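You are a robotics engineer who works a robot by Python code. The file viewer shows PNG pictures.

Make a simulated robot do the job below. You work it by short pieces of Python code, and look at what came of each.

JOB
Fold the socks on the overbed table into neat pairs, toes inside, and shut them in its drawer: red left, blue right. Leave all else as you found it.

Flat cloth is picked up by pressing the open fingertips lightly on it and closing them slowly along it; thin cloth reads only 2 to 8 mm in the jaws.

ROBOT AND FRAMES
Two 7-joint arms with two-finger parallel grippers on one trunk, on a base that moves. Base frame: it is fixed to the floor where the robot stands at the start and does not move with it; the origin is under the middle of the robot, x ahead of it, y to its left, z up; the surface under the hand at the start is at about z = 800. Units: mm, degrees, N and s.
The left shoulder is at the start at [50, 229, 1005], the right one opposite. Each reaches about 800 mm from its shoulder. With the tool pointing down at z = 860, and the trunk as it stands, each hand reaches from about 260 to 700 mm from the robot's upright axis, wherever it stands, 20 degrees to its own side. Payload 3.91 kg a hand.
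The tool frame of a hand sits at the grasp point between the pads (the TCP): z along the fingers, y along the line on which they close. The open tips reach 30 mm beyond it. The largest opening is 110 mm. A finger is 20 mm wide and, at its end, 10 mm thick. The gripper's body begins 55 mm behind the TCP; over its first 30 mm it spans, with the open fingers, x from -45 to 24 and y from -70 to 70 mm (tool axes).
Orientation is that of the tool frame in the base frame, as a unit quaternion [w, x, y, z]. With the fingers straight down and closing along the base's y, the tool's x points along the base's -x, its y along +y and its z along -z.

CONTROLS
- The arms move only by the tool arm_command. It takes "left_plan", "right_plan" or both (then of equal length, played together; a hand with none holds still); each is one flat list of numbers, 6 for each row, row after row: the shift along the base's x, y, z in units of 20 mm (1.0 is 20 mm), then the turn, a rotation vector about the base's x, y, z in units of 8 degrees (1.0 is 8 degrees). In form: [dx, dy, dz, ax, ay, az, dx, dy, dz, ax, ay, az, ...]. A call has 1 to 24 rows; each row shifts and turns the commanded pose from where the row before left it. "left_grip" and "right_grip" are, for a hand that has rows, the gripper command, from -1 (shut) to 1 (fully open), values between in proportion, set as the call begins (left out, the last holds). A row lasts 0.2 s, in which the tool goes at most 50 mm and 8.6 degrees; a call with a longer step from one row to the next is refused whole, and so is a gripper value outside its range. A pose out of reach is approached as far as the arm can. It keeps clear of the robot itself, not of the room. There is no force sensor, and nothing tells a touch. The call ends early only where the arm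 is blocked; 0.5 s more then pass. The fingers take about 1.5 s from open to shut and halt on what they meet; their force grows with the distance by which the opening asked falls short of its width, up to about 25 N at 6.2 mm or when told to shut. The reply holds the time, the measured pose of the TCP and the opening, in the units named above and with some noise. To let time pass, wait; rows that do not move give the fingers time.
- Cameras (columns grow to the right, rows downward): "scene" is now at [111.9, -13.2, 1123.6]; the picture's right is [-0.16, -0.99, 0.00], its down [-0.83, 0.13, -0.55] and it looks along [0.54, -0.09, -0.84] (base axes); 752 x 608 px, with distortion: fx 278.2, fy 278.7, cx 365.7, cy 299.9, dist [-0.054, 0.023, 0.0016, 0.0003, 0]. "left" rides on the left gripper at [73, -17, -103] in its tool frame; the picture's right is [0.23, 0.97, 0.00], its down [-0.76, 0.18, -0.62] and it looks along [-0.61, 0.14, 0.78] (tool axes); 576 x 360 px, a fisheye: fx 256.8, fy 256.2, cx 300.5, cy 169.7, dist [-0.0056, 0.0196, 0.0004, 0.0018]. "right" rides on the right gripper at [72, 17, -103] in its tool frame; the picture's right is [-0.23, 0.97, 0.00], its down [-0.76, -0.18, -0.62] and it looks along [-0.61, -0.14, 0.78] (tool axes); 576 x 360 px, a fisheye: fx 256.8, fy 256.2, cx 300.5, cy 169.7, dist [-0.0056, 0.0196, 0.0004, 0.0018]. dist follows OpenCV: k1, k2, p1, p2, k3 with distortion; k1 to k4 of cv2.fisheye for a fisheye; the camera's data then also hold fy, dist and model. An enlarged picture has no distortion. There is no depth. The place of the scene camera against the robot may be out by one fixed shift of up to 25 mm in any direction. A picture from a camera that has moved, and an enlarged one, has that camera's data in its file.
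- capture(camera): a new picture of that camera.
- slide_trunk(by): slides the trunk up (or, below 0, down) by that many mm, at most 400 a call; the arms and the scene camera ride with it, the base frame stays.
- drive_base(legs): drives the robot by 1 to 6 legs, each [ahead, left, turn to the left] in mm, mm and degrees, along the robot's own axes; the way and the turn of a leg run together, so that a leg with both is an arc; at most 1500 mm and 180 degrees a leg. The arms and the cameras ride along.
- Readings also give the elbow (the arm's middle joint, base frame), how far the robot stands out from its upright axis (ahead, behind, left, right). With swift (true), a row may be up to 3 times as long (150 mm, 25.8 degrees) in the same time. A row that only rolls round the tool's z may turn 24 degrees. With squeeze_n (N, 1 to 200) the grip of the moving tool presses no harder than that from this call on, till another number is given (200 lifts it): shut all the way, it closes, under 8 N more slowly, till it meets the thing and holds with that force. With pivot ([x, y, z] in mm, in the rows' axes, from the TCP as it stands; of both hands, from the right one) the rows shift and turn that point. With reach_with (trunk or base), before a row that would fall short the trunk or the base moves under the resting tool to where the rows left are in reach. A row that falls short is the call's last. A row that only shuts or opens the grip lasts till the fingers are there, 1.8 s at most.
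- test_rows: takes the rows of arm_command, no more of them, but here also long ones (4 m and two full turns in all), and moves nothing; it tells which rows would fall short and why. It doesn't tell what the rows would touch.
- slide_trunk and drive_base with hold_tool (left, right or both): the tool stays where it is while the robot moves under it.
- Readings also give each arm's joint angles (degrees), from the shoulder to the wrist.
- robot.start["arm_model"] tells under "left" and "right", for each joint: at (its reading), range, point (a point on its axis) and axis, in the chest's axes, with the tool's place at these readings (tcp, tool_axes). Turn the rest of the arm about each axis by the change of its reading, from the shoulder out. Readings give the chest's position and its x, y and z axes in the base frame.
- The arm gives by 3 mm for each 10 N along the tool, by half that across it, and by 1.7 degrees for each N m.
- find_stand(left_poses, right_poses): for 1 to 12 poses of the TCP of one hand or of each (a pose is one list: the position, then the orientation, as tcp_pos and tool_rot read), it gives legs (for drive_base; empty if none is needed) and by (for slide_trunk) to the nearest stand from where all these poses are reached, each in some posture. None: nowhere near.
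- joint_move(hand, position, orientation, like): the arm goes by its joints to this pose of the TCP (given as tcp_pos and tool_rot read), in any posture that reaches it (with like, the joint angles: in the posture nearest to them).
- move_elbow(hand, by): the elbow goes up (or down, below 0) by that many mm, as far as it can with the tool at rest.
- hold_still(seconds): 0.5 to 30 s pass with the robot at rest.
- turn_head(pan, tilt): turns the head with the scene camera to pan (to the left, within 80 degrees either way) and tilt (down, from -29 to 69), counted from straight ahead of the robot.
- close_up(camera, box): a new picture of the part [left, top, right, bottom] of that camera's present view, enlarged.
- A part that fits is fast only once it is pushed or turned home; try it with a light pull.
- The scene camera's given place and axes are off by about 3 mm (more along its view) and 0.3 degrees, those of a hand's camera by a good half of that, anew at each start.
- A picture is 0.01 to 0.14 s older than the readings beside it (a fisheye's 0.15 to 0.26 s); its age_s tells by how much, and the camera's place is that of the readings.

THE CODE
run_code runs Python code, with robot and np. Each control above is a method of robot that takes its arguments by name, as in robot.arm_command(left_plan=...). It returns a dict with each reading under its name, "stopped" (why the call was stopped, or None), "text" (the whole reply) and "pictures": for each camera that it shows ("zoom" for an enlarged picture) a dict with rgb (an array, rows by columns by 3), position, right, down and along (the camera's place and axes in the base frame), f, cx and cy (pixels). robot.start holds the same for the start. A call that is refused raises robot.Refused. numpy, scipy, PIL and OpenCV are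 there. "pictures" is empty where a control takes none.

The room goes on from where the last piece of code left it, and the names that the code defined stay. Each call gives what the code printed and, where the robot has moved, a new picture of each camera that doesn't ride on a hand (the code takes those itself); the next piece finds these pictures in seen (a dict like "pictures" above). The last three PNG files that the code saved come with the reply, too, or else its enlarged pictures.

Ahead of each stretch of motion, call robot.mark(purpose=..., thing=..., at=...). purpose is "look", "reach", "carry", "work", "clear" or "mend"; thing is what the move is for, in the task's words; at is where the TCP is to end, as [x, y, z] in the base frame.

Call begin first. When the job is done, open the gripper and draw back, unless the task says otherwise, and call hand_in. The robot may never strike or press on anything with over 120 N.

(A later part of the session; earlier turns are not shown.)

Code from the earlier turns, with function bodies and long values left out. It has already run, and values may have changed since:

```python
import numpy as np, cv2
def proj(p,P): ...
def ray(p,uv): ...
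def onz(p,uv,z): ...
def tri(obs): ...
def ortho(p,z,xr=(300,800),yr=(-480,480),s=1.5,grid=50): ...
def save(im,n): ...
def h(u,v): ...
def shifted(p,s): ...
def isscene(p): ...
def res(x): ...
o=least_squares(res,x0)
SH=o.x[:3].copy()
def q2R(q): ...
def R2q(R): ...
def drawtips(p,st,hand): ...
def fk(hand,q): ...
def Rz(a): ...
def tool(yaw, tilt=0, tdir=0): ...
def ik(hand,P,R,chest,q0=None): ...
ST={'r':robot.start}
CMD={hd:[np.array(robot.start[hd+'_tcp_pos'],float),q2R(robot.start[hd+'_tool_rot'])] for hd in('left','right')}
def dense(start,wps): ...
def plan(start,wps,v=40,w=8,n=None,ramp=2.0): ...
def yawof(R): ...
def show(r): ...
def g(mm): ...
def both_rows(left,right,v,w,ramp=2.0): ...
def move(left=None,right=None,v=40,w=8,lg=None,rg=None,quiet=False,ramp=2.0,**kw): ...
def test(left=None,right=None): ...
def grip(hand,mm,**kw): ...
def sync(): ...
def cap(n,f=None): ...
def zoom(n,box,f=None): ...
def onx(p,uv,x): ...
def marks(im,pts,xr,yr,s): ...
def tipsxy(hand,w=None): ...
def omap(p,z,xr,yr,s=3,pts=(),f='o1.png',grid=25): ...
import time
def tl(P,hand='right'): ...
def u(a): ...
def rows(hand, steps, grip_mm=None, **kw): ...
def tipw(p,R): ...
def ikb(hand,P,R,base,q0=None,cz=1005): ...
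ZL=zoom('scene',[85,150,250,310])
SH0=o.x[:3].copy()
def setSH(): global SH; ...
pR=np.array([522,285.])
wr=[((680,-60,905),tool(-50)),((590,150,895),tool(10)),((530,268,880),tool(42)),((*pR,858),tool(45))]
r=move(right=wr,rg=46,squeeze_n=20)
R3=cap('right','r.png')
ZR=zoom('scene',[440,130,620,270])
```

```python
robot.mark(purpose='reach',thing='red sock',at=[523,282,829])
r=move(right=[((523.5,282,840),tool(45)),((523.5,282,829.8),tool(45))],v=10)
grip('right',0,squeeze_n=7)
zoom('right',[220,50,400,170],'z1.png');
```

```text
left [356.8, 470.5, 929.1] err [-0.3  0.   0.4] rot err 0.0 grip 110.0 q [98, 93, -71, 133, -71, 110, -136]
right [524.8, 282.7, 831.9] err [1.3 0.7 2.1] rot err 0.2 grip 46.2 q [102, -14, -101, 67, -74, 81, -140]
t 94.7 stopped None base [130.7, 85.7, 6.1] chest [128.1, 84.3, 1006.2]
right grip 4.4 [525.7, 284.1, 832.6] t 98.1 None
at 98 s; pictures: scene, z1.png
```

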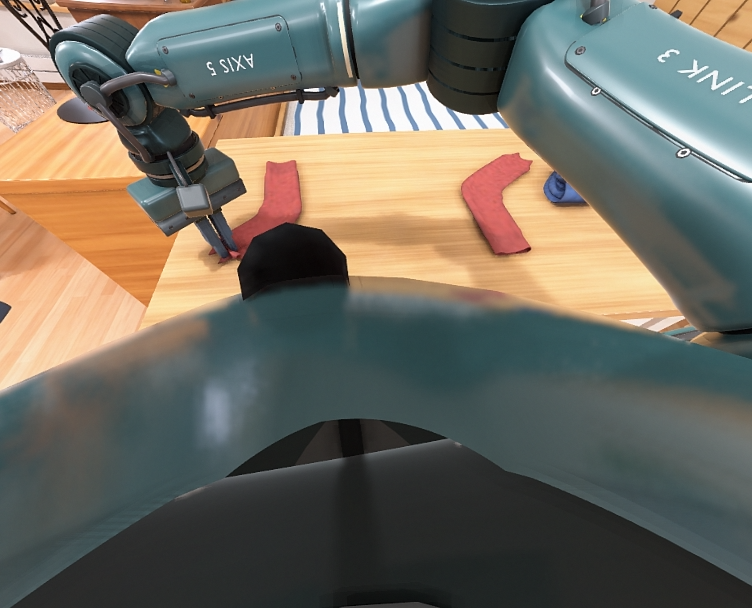

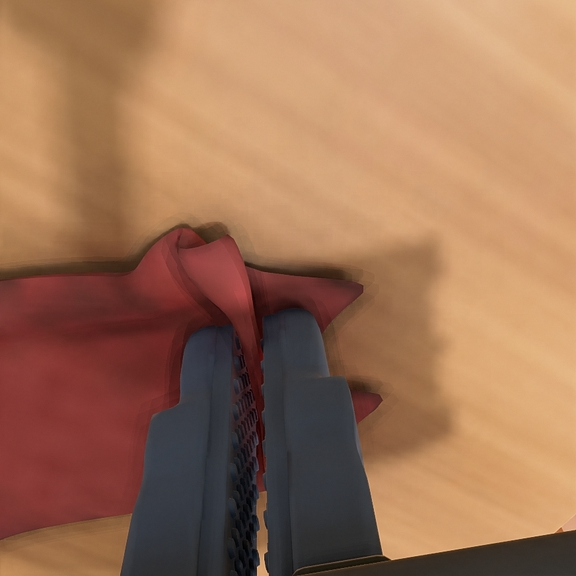

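```python
wr=[((538,270,880),tool(45)),((570,225,1020),tool(45)),((565,160,1122),tool(30)),((550,30,1135),tool(-55)),((538,-85,1125),tool(-140)),((534,-132,1102),tool(-190))]
test(right=wr)
robot.mark(purpose='carry',thing='red sock',at=[534,-132,1102])
r=move(right=wr,v=32,w=7,rg=0,squeeze_n=20)
time.sleep(1.5)
Za=zoom('scene',[440,100,660,280],'z1.png'); Zb=zoom('right',[220,0,380,140],'z2.png')
```

```text
every row is in reach
left [357.0, 470.6, 928.8] err [-0.1  0.1  0.1] rot err 0.0 grip 110.0 q [98, 93, -71, 133, -71, 110, -136]
right [534.5, -131.6, 1101.9] err [ 0.5  0.4 -0.1] rot err 0.3 grip 3.6 q [154, 46, -123, 96, -48, 104, 58]
t 108.4 stopped None base [130.7, 85.7, 6.1] chest [128.1, 84.9, 1004.0]
at 110 s; pictures: scene, z1.png, z2.png
```

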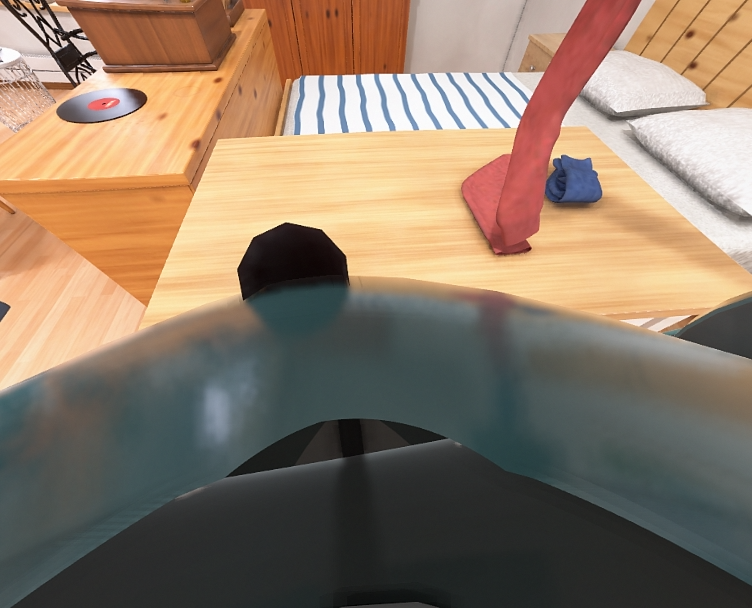

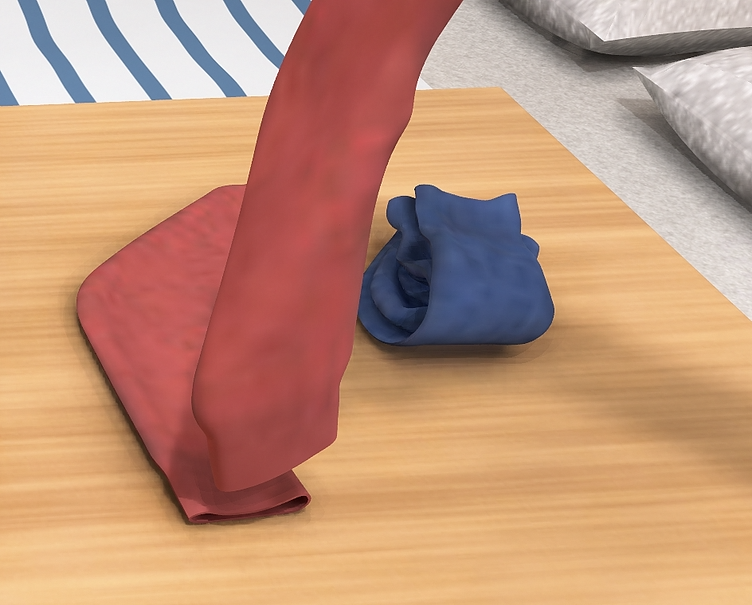

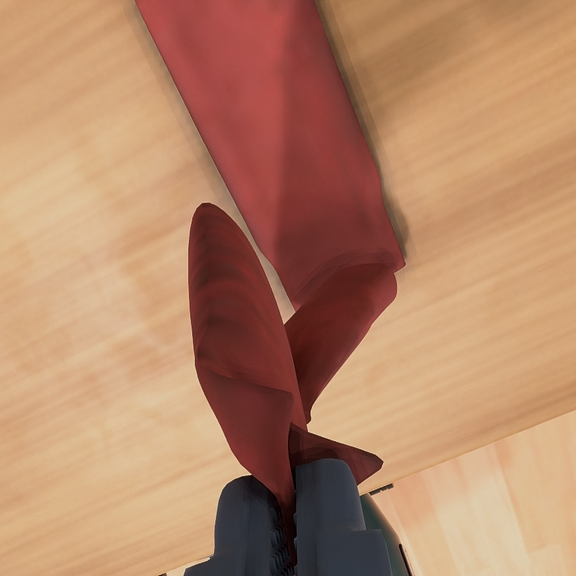

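```python
print('inner',tri([(Za,(336,440)),(Zb,(393,272))]))
print('heel',tri([(Za,(268,100)),(Zb,(205,203))]))
for z in(810,815,820,825,830,835,840): 
    P=onz(Za,(222,490),z); print(z,P.round(),proj(Zb,P).round(), onz(Za,(336,440),z).round(),proj(Zb,onz(Za,(336,440),z)).round())
print('mate',onz(Za,(188,521),803),onz(Za,(311,499),805),onz(Zb,(406,266),805))
```

```text
inner (array([ 506.38081313, -171.05462819,  838.79026535]), [np.float64(2.2), np.float64(2.2)])
heel (array([ 575.92390735, -119.38348092,  944.0174656 ]), [np.float64(0.7), np.float64(0.7)])
810 [ 506. -136.  810.] [323. 289.] [ 535. -201.  810.] [435. 164.]
815 [ 501. -132.  815.] [319. 305.] [ 530. -196.  815.] [429. 183.]
820 [ 497. -128.  820.] [316. 320.] [ 525. -191.  820.] [424. 202.]
825 [ 492. -125.  825.] [313. 335.] [ 520. -186.  825.] [418. 221.]
830 [ 487. -121.  830.] [309. 351.] [ 515. -182.  830.] [413. 240.]
835 [ 483. -117.  835.] [306. 366.] [ 509. -177.  835.] [407. 259.]
840 [ 478. -113.  840.] [302. 382.] [ 504. -172.  840.] [401. 278.]
mate [ 494.34278594 -119.17237377  803.        ] [ 502.97637401 -178.69843435  805.        ] [ 499.10606433 -176.81826407  805.        ]
at 110 s; pictures: none, as the robot has not moved
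```

```python
O=np.array([497.5,-148,0]); Rl=Rz(5.6)
def loc(x,y,z): return O+Rl@np.array([x,y,z])
robot.mark(purpose='carry',thing='red sock',at=list(loc(70,-14,1048)))
r=move(right=[(loc(33,13,1088),tool(-190)),(loc(42,4,1073),tool(-186)),(loc(70,-14,1048),tool(-174))],v=10,w=4)
time.sleep(0.3)
Za=zoom('scene',[440,100,660,280],'z1.png'); R5=cap('right','r.png')
omap(Za,809,(450,800),(-320,-60),2.5);
```

```text
left [357.0, 470.7, 928.8] err [-0.1  0.2  0.1] rot err 0.0 grip 110.0 q [98, 93, -71, 133, -71, 110, -136]
right [570.5, -154.5, 1048.2] err [2.  0.6 0.2] rot err 0.3 grip 3.6 q [146, 51, -122, 97, -56, 100, 39]
t 111.9 stopped None base [130.7, 85.7, 6.1] chest [128.1, 84.9, 1004.0]
at 113 s; pictures: scene, z1.png, r.png, o1.png
```

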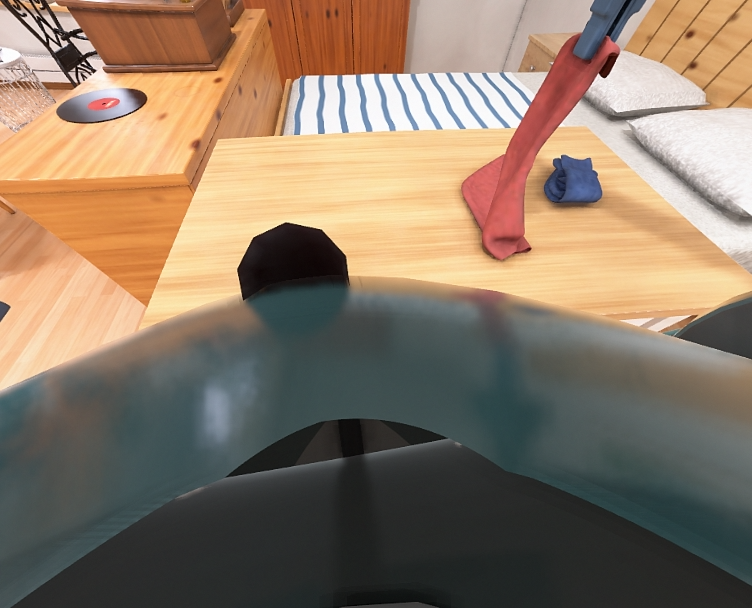

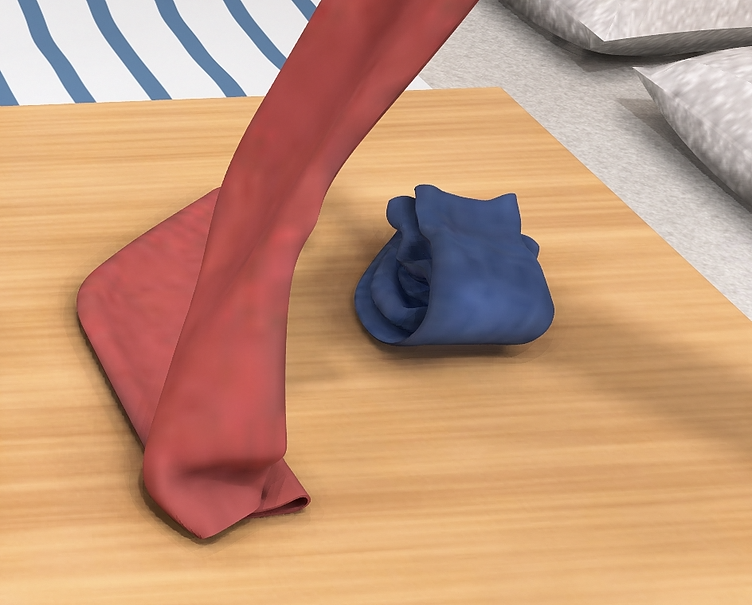

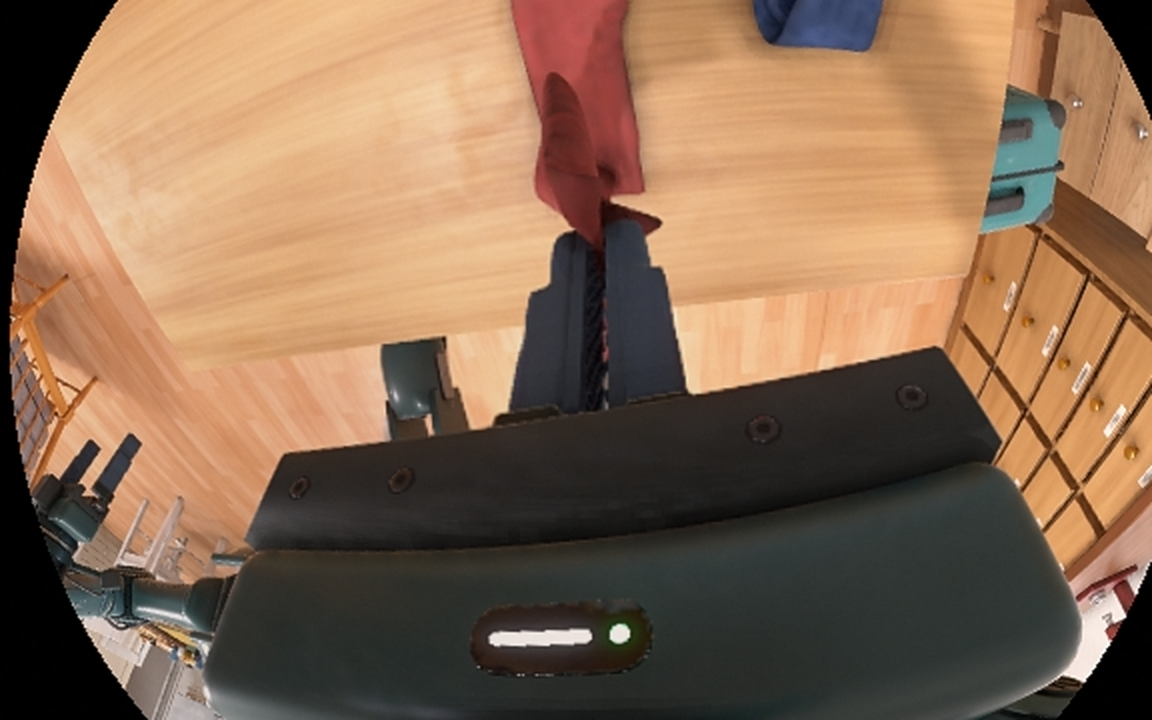

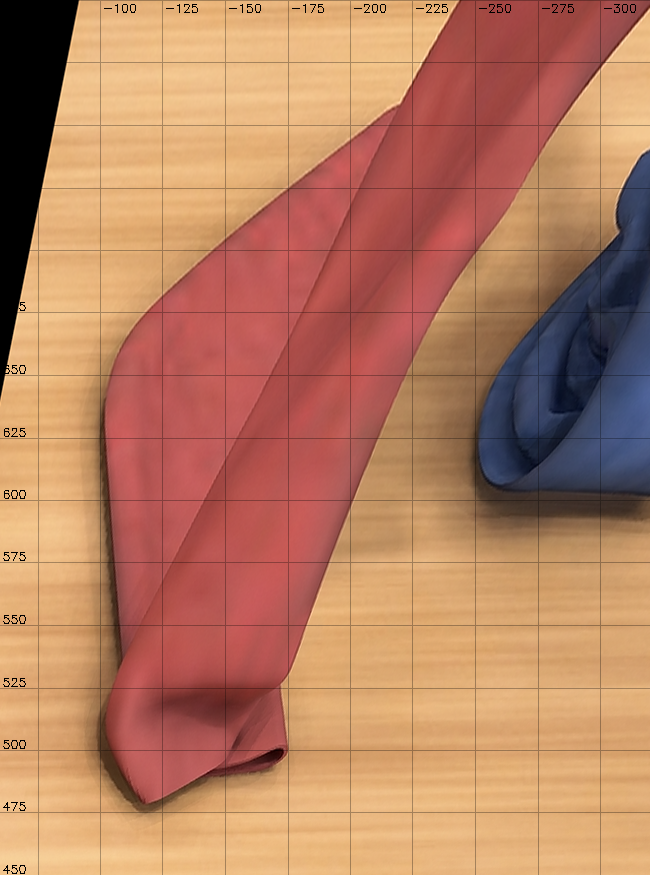

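```python
robot.mark(purpose='carry',thing='red sock',at=list(loc(76,-32,1050)))
r=move(right=[(loc(76,-32,1050),tool(-168))],v=8,w=3)
time.sleep(0.3)
Za=zoom('scene',[440,100,660,280],'z1.png'); R5=cap('right','r.png')
omap(Za,809,(450,800),(-320,-60),2.5);
```

```text
left [357.0, 470.7, 928.8] err [-0.1  0.2  0.1] rot err 0.0 grip 110.0 q [98, 93, -71, 133, -71, 110, -136]
right [577.4, -170.7, 1050.3] err [1.1 1.7 0.3] rot err 0.4 grip 3.6 q [145, 52, -122, 94, -57, 102, 30]
t 114.8 stopped None base [130.7, 85.7, 6.1] chest [128.1, 84.9, 1004.0]
at 116 s; pictures: scene, z1.png, r.png, o1.png
```

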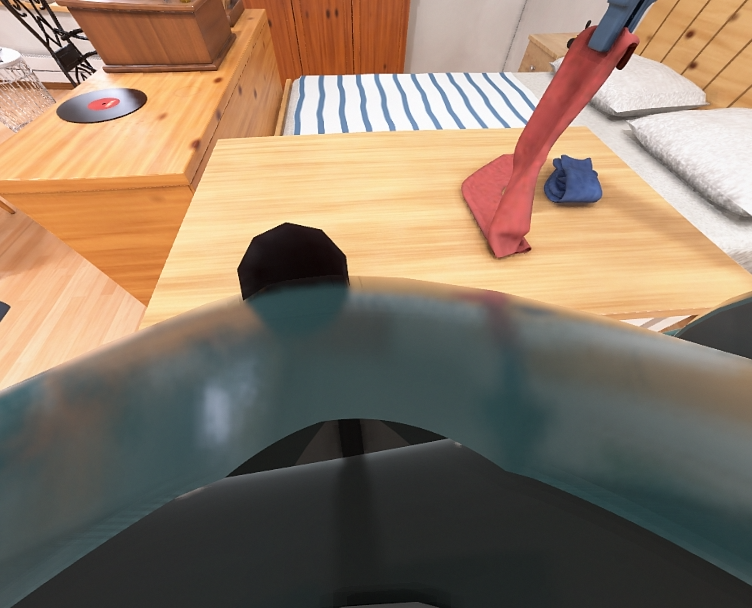

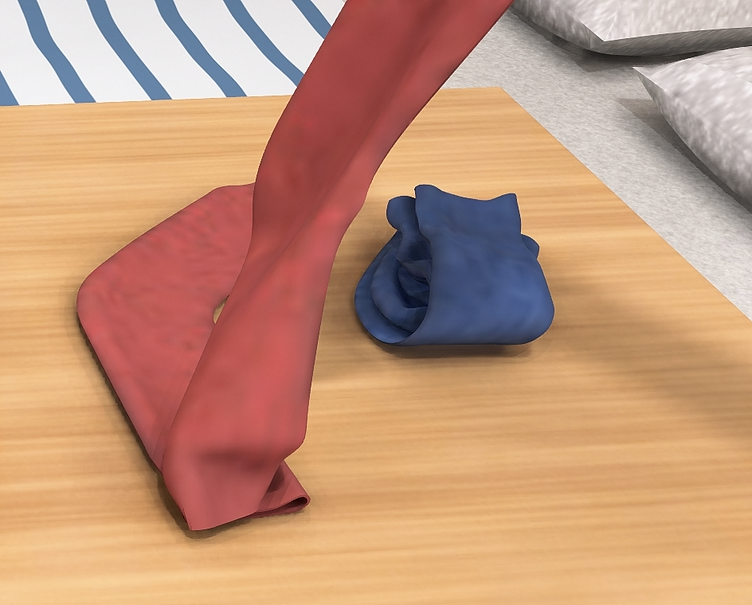

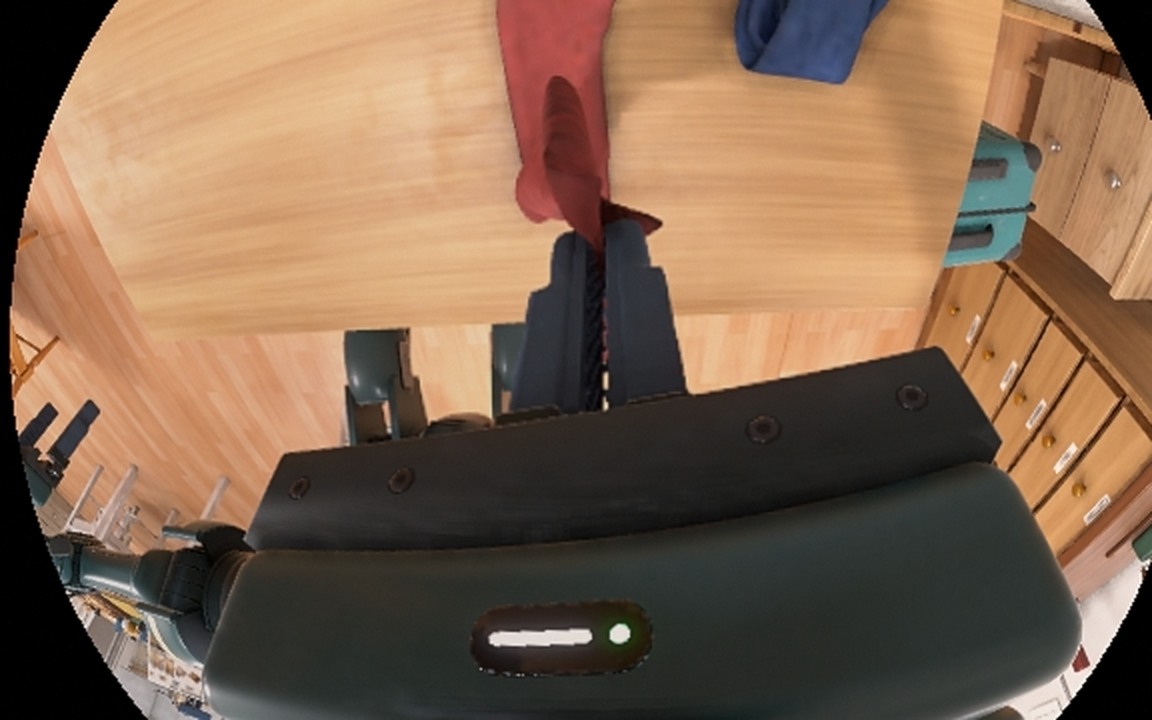

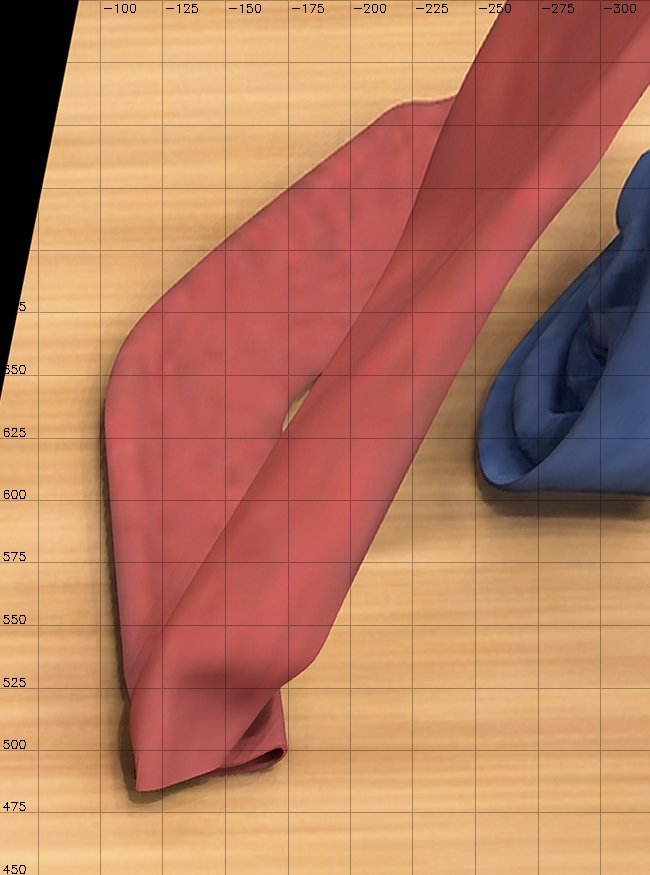

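```python
zoom('scene',[475,200,555,265],'z1.png'); zoom('right',[245,65,320,130],'z2.png');
```

```text
at 120 s; pictures: z1.png, z2.png
```

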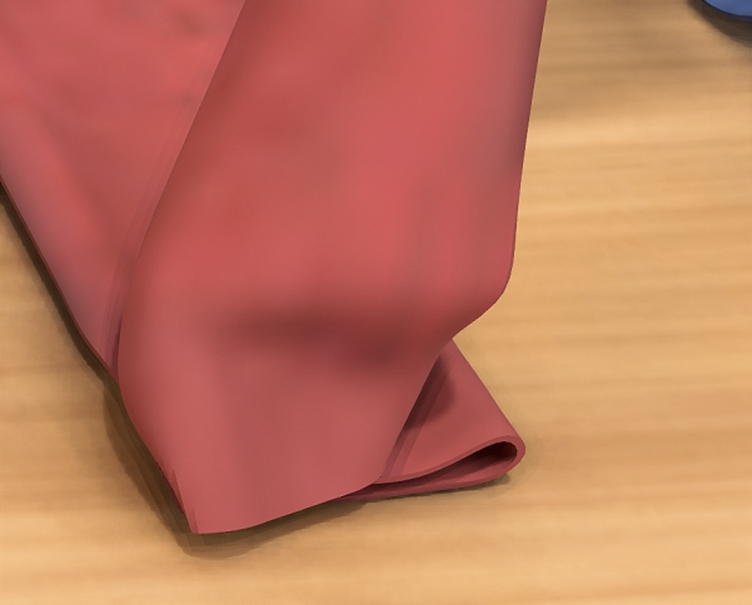

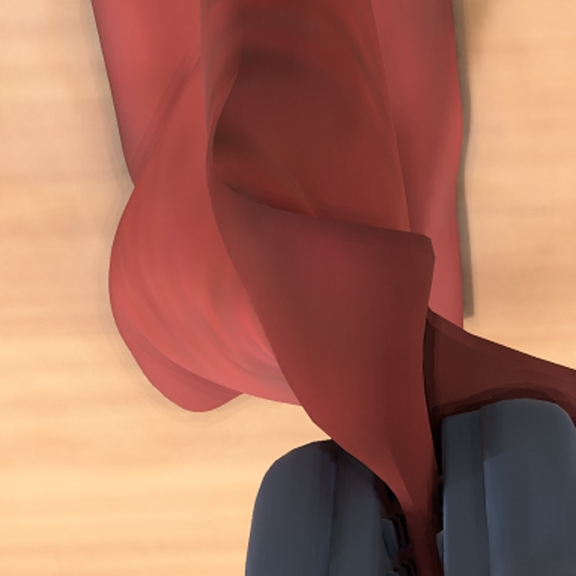

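```python
robot.mark(purpose='carry',thing='red sock',at=list(loc(106,-28,1042)))
r=move(right=[(loc(106,-28,1042),tool(-158))],v=8,w=3)
time.sleep(0.3)
Za=zoom('scene',[440,100,660,280],'z1.png'); zoom('scene',[465,190,555,265],'z2.png')
omap(Za,809,(450,800),(-320,-60),2.5);
```

```text
left [357.0, 470.7, 928.9] err [-0.1  0.2  0.2] rot err 0.0 grip 110.0 q [98, 93, -71, 133, -71, 110, -136]
right [607.4, -164.2, 1042.1] err [1.7 1.3 0.1] rot err 0.3 grip 3.2 q [141, 48, -122, 88, -58, 100, 18]
t 121.7 stopped None base [130.7, 85.7, 6.1] chest [128.1, 84.9, 1003.7]
at 122 s; pictures: scene, z1.png, z2.png, o1.png
```

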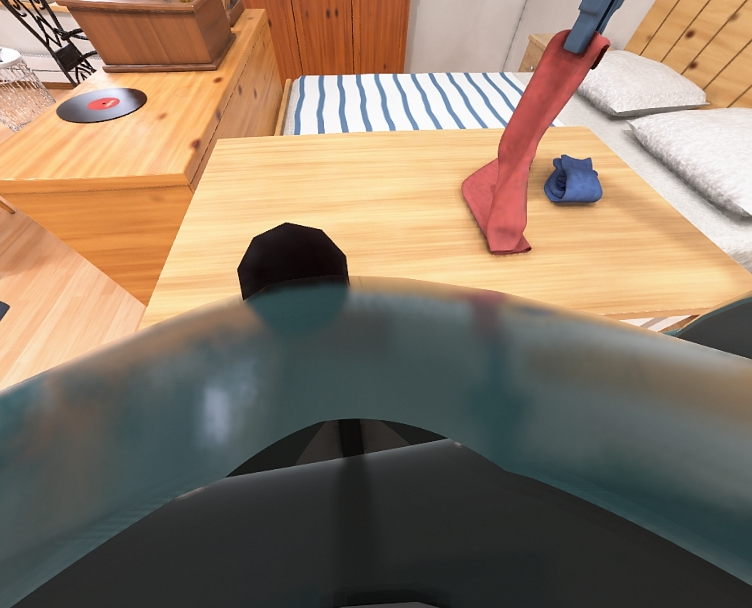

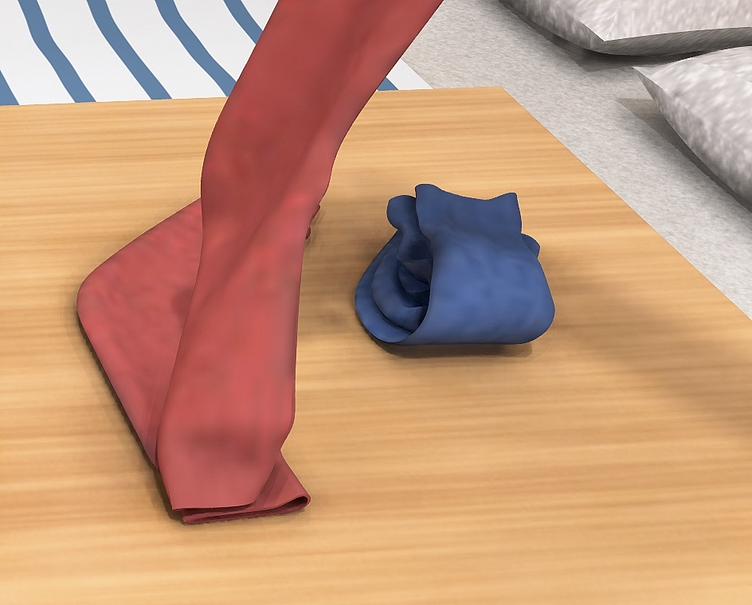

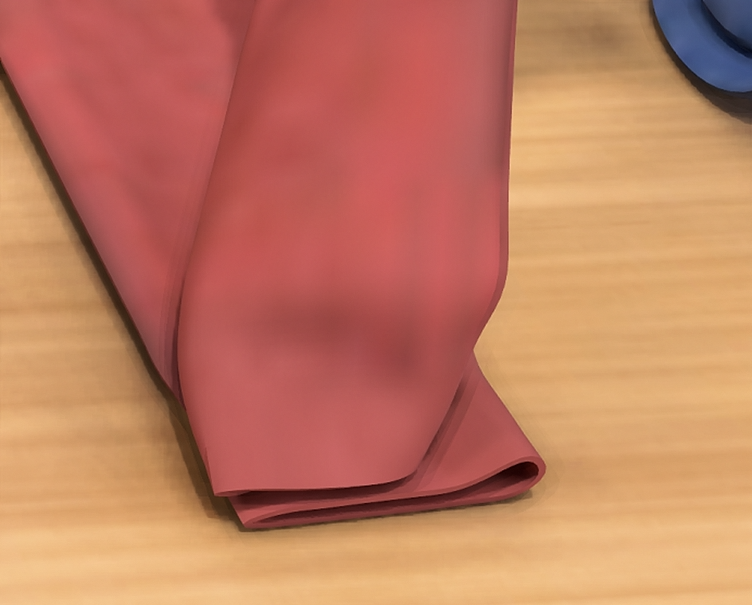

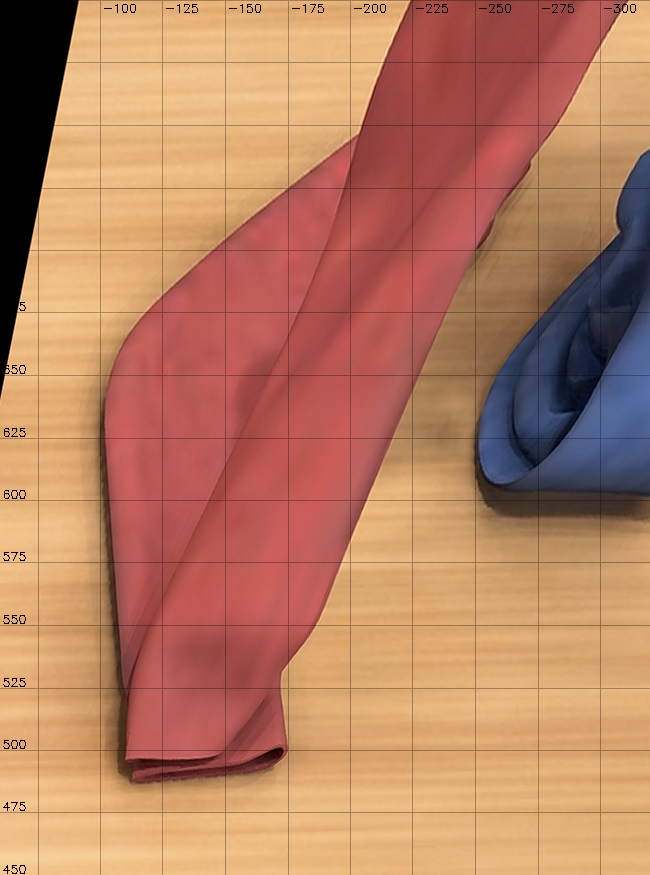

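```python
robot.mark(purpose='carry',thing='red sock',at=list(loc(156,-17,950)))
r=move(right=[(loc(122,-14,1005),tool(-150)),(loc(156,-17,950),tool(-134))],v=12,w=4)
time.sleep(0.3)
Za=zoom('scene',[440,100,660,280],'z1.png'); R5=cap('right','r.png')
omap(Za,809,(450,800),(-320,-60),2.5);
```

```text
left [357.0, 470.7, 928.8] err [-0.1  0.2  0.1] rot err 0.0 grip 110.0 q [98, 93, -71, 133, -71, 110, -136]
right [657.6, -148.6, 949.3] err [ 3.2  1.1 -0.7] rot err 0.3 grip 3.2 q [127, 45, -121, 86, -65, 89, -7]
t 124.5 stopped None base [130.7, 85.7, 6.1] chest [128.2, 84.9, 1003.6]
at 125 s; pictures: scene, z1.png, r.png, o1.png
```

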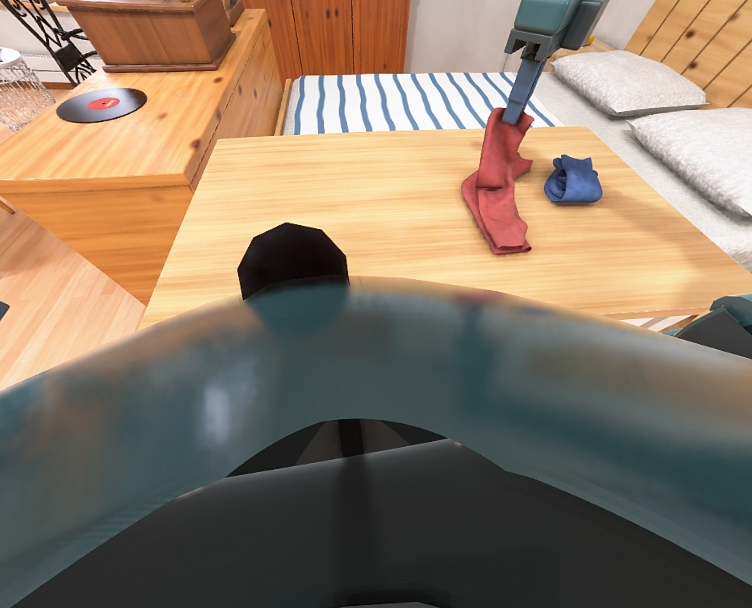

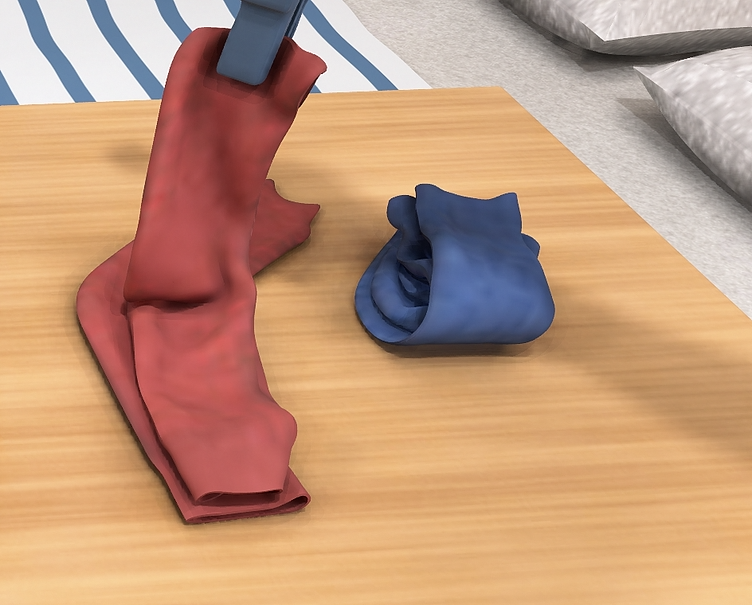

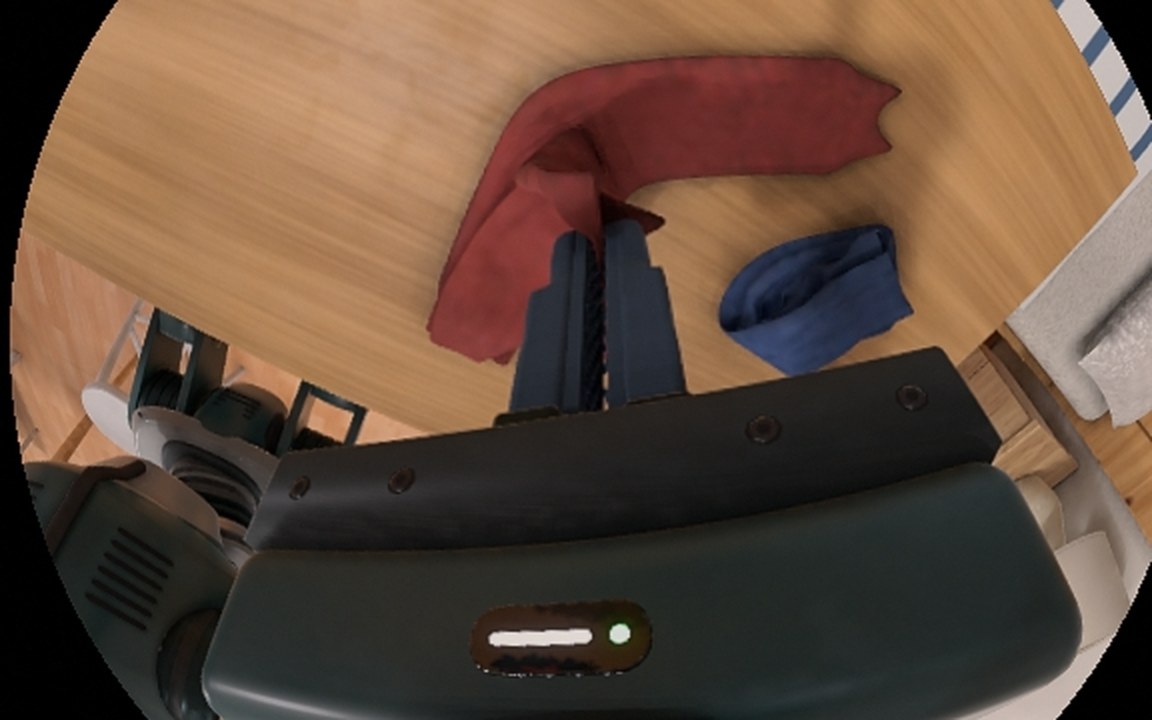

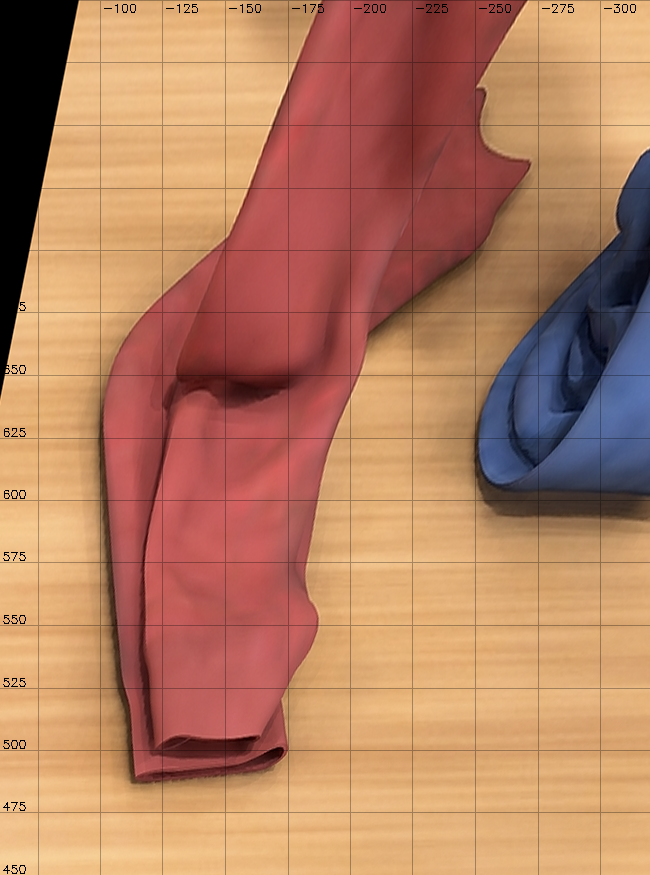

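```python
robot.mark(purpose='carry',thing='red sock',at=list(loc(168,-8,930)))
r=move(right=[(loc(152,2,975),tool(-134)),(loc(158,8,965),tool(-133)),(loc(168,-8,930),tool(-133))],v=10,w=4)
time.sleep(0.3)
Za=zoom('scene',[440,100,660,280],'z1.png'); R5=cap('right','r.png')
omap(Za,809,(450,800),(-320,-60),2.5);
```

```text
left [357.0, 470.7, 928.8] err [-0.1  0.2  0.1] rot err 0.0 grip 110.0 q [98, 93, -71, 133, -71, 110, -136]
right [667.2, -138.3, 928.8] err [ 1.7  1.3 -1.2] rot err 0.2 grip 3.2 q [124, 44, -120, 84, -66, 87, -7]
t 127.3 stopped None base [130.7, 85.7, 6.1] chest [128.2, 84.9, 1003.6]
at 127 s; pictures: scene, z1.png, r.png, o1.png
```

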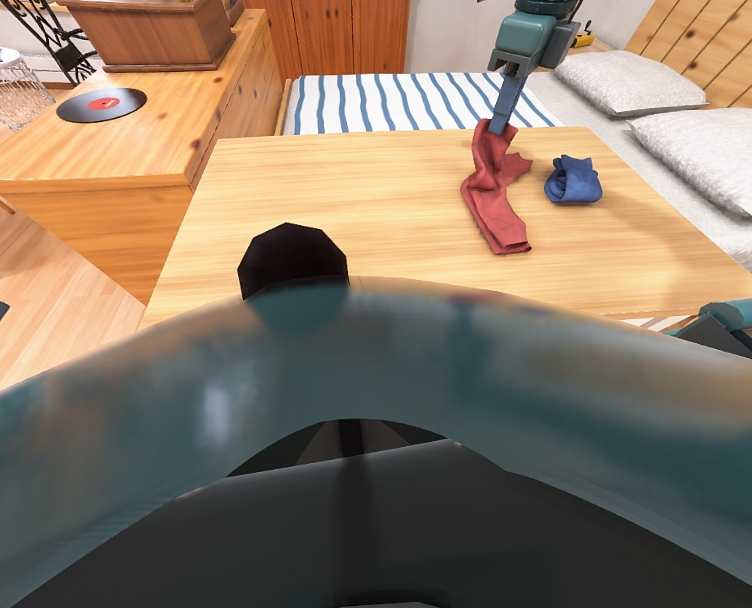

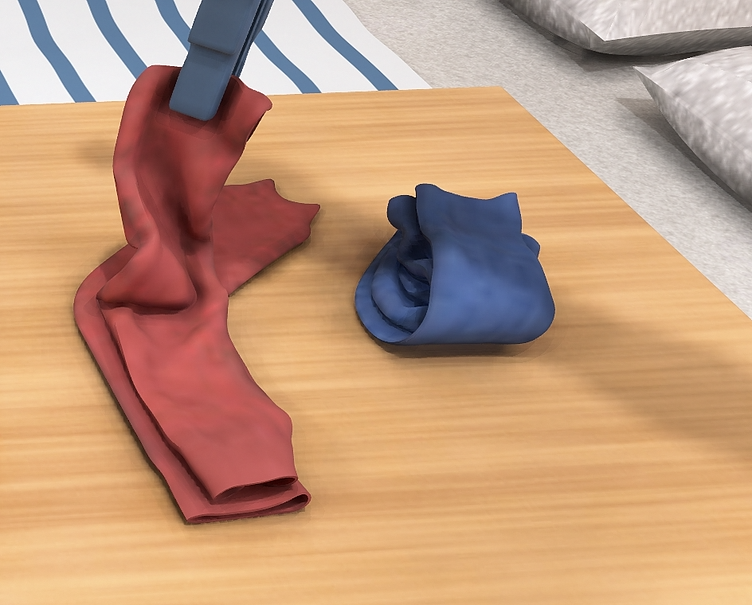

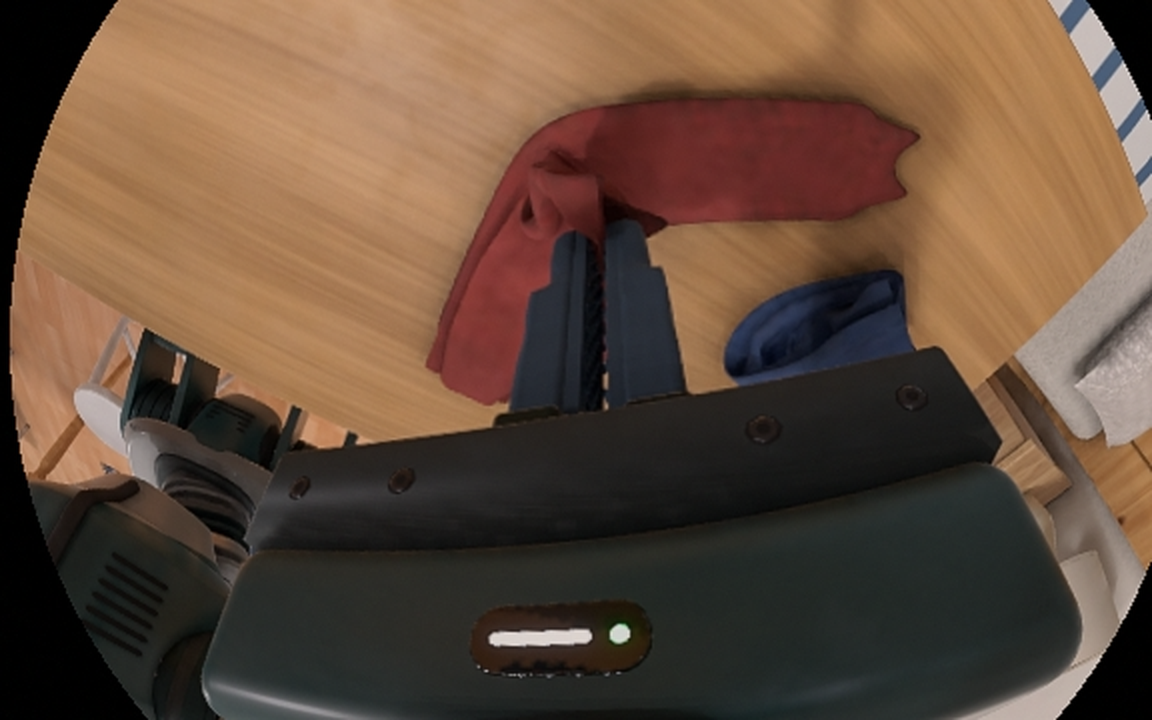

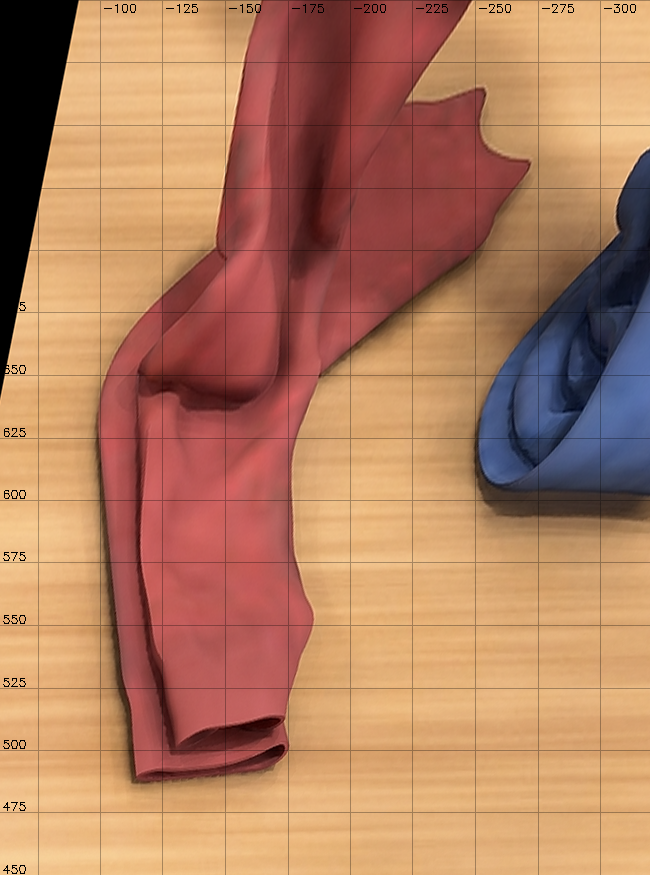

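```python
robot.mark(purpose='carry',thing='red sock',at=list(loc(216,-82,862)))
r=move(right=[(loc(188,-40,905),tool(-137)),(loc(206,-68,877),tool(-139)),(loc(216,-82,860),tool(-139))],v=12,w=4)
time.sleep(0.3)
Za=zoom('scene',[440,110,600,270],'z1.png'); R5=cap('right','r.png')
omap(R5,806,(600,800),(-300,-80),4,tipsxy('right'));
```

```text
left [357.1, 470.7, 928.8] err [0.  0.2 0.1] rot err 0.0 grip 110.0 q [98, 93, -71, 133, -71, 110, -136]
right [720.9, -206.9, 858.6] err [ 0.4  1.6 -1.4] rot err 0.4 grip 3.2 q [113, 44, -123, 69, -68, 81, -17]
t 129.8 stopped None base [130.7, 85.7, 6.1] chest [128.2, 84.9, 1003.9]
at 130 s; pictures: scene, z1.png, r.png, o1.png
```

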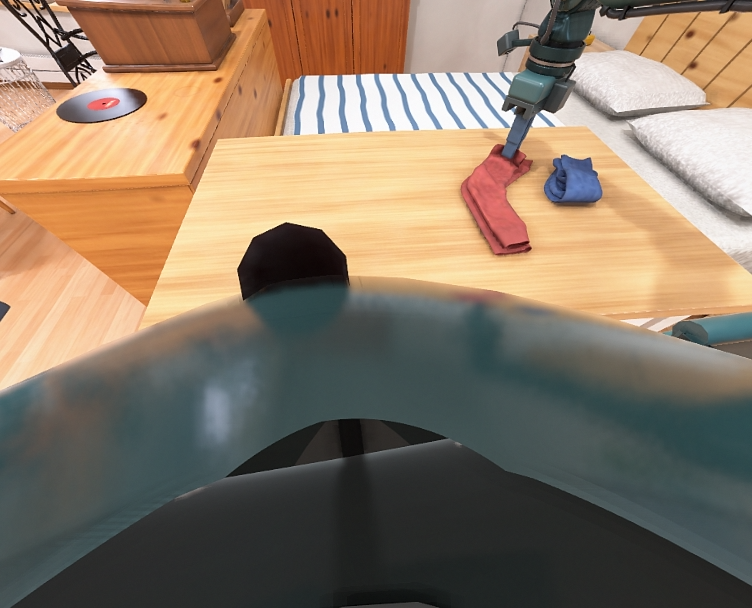

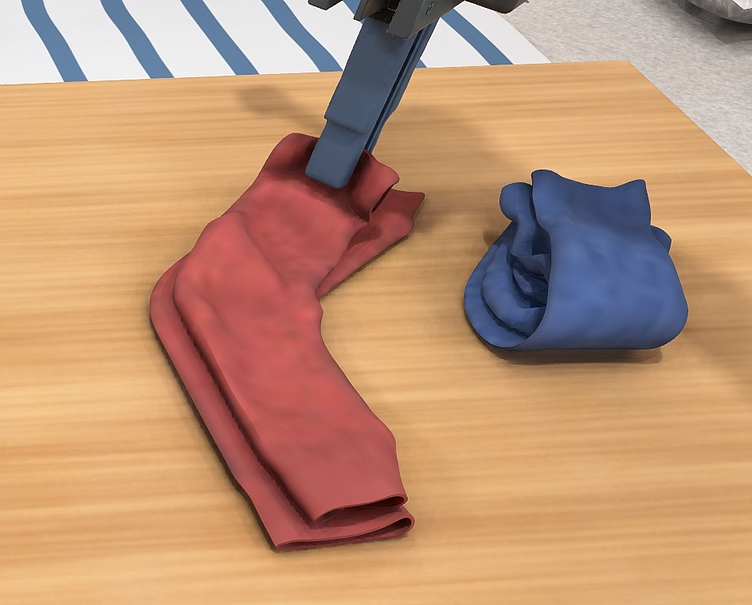

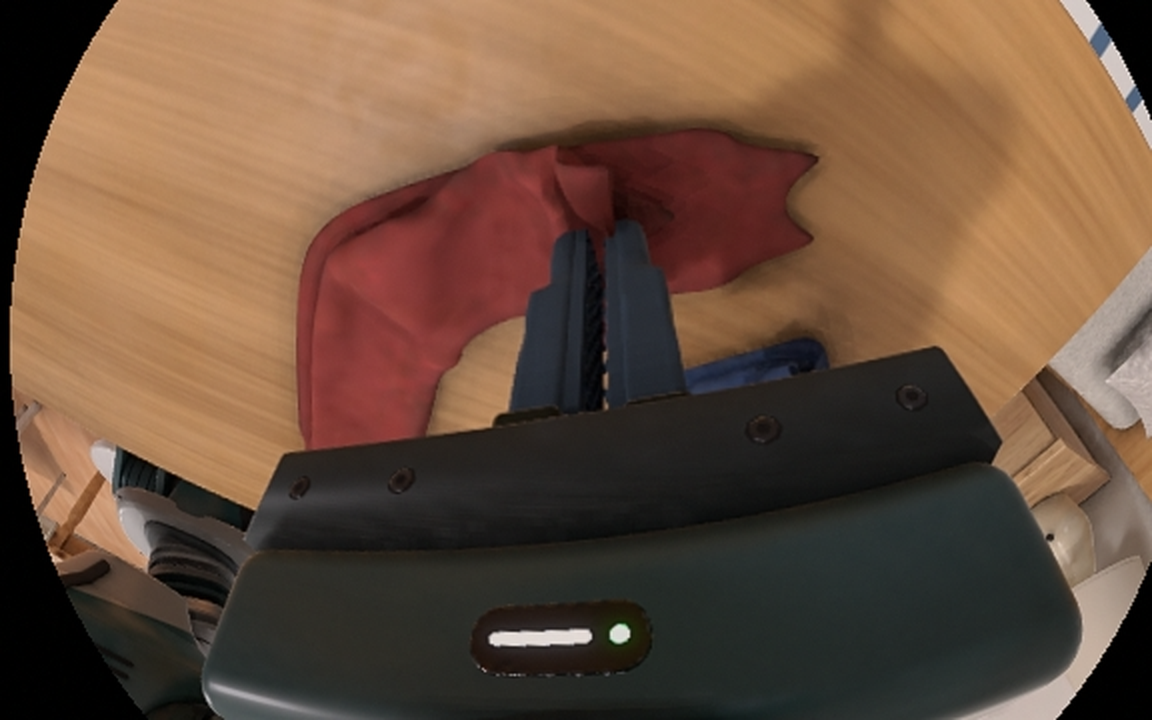

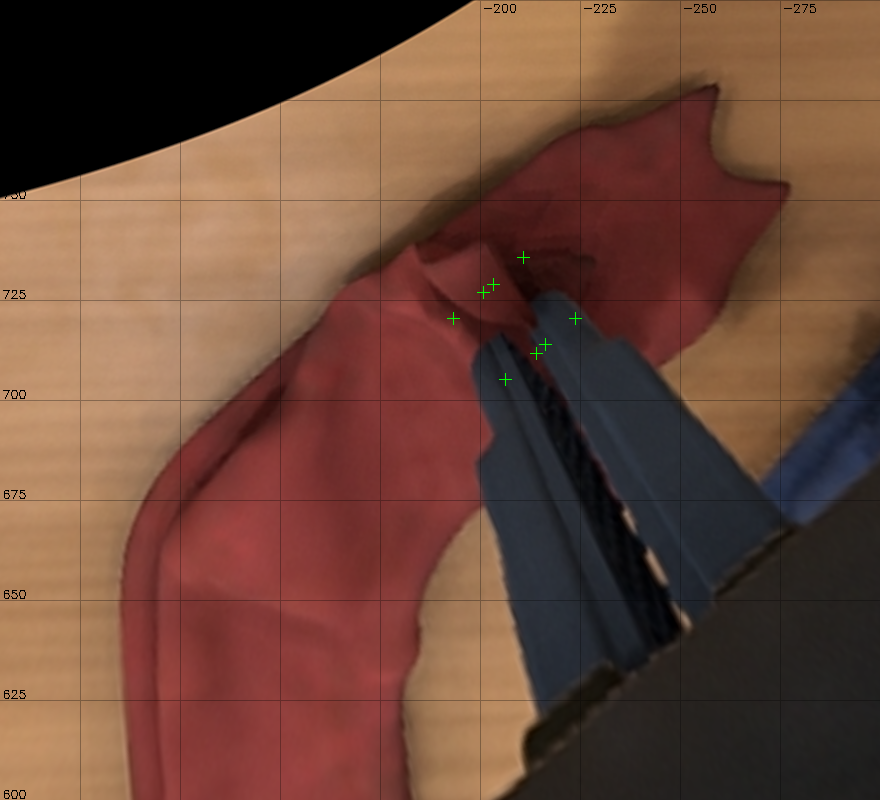

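```python
d=u(-50); Rt=tool(-140,0.7,-50)
robot.mark(purpose='carry',thing='red sock',at=[726,-224,831])
r=move(right=[((725,-222,850),Rt),((726,-224,843),Rt),((726,-224,831.5),Rt)],v=8,w=4)
zoom('right',[220,50,400,190],'z1.png');
```

```text
left [356.6, 470.9, 928.9] err [-0.5  0.4  0.2] rot err 0.1 grip 110.0 q [98, 93, -71, 133, -71, 110, -136]
right [728.2, -222.5, 834.1] err [2.2 1.5 2.6] rot err 0.4 grip 3.2 q [110, 44, -124, 67, -69, 78, -18]
t 131.2 stopped None base [130.7, 85.7, 6.1] chest [127.6, 85.1, 1004.1]
at 131 s; pictures: scene, z1.png
```

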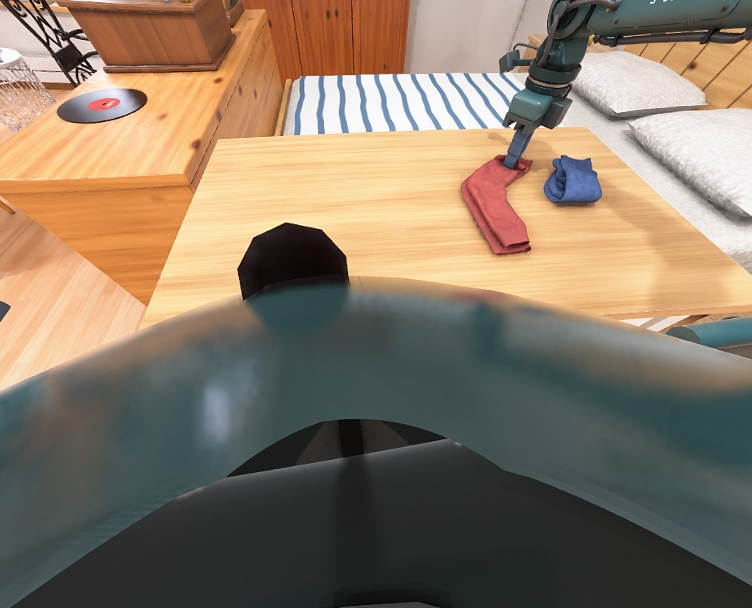

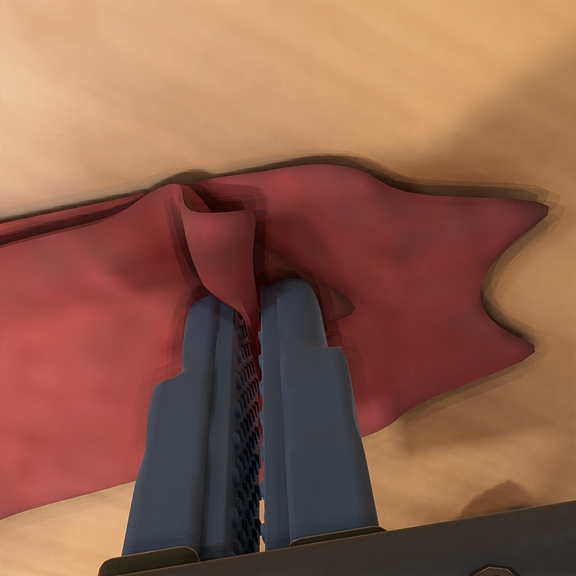

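```python
robot.mark(purpose='work',thing='red sock (smooth the toe)',at=list(CMD['right'][0]+d*22))
r=rows('right',[d*10.5+[0,0,0.5],d*8,d*3.5],grip_mm=47)
Zb=zoom('right',[220,50,400,190],'z2.png'); Zs=zoom('scene',[450,135,560,262],'z1.png')
```

```text
left [356.7, 471.0, 928.7] err [-0.4  0.5  0. ] rot err 0.0 grip 110.0 q [98, 93, -71, 133, -71, 110, -136]
right [741.5, -240.7, 834.8] err [1.4 0.2 2.8] rot err 0.2 grip 46.6 q [108, 43, -123, 60, -69, 79, -22]
t 132.2 stopped None base [130.7, 85.7, 6.1] chest [127.8, 85.2, 1003.9]
at 132 s; pictures: scene, z2.png, z1.png
```

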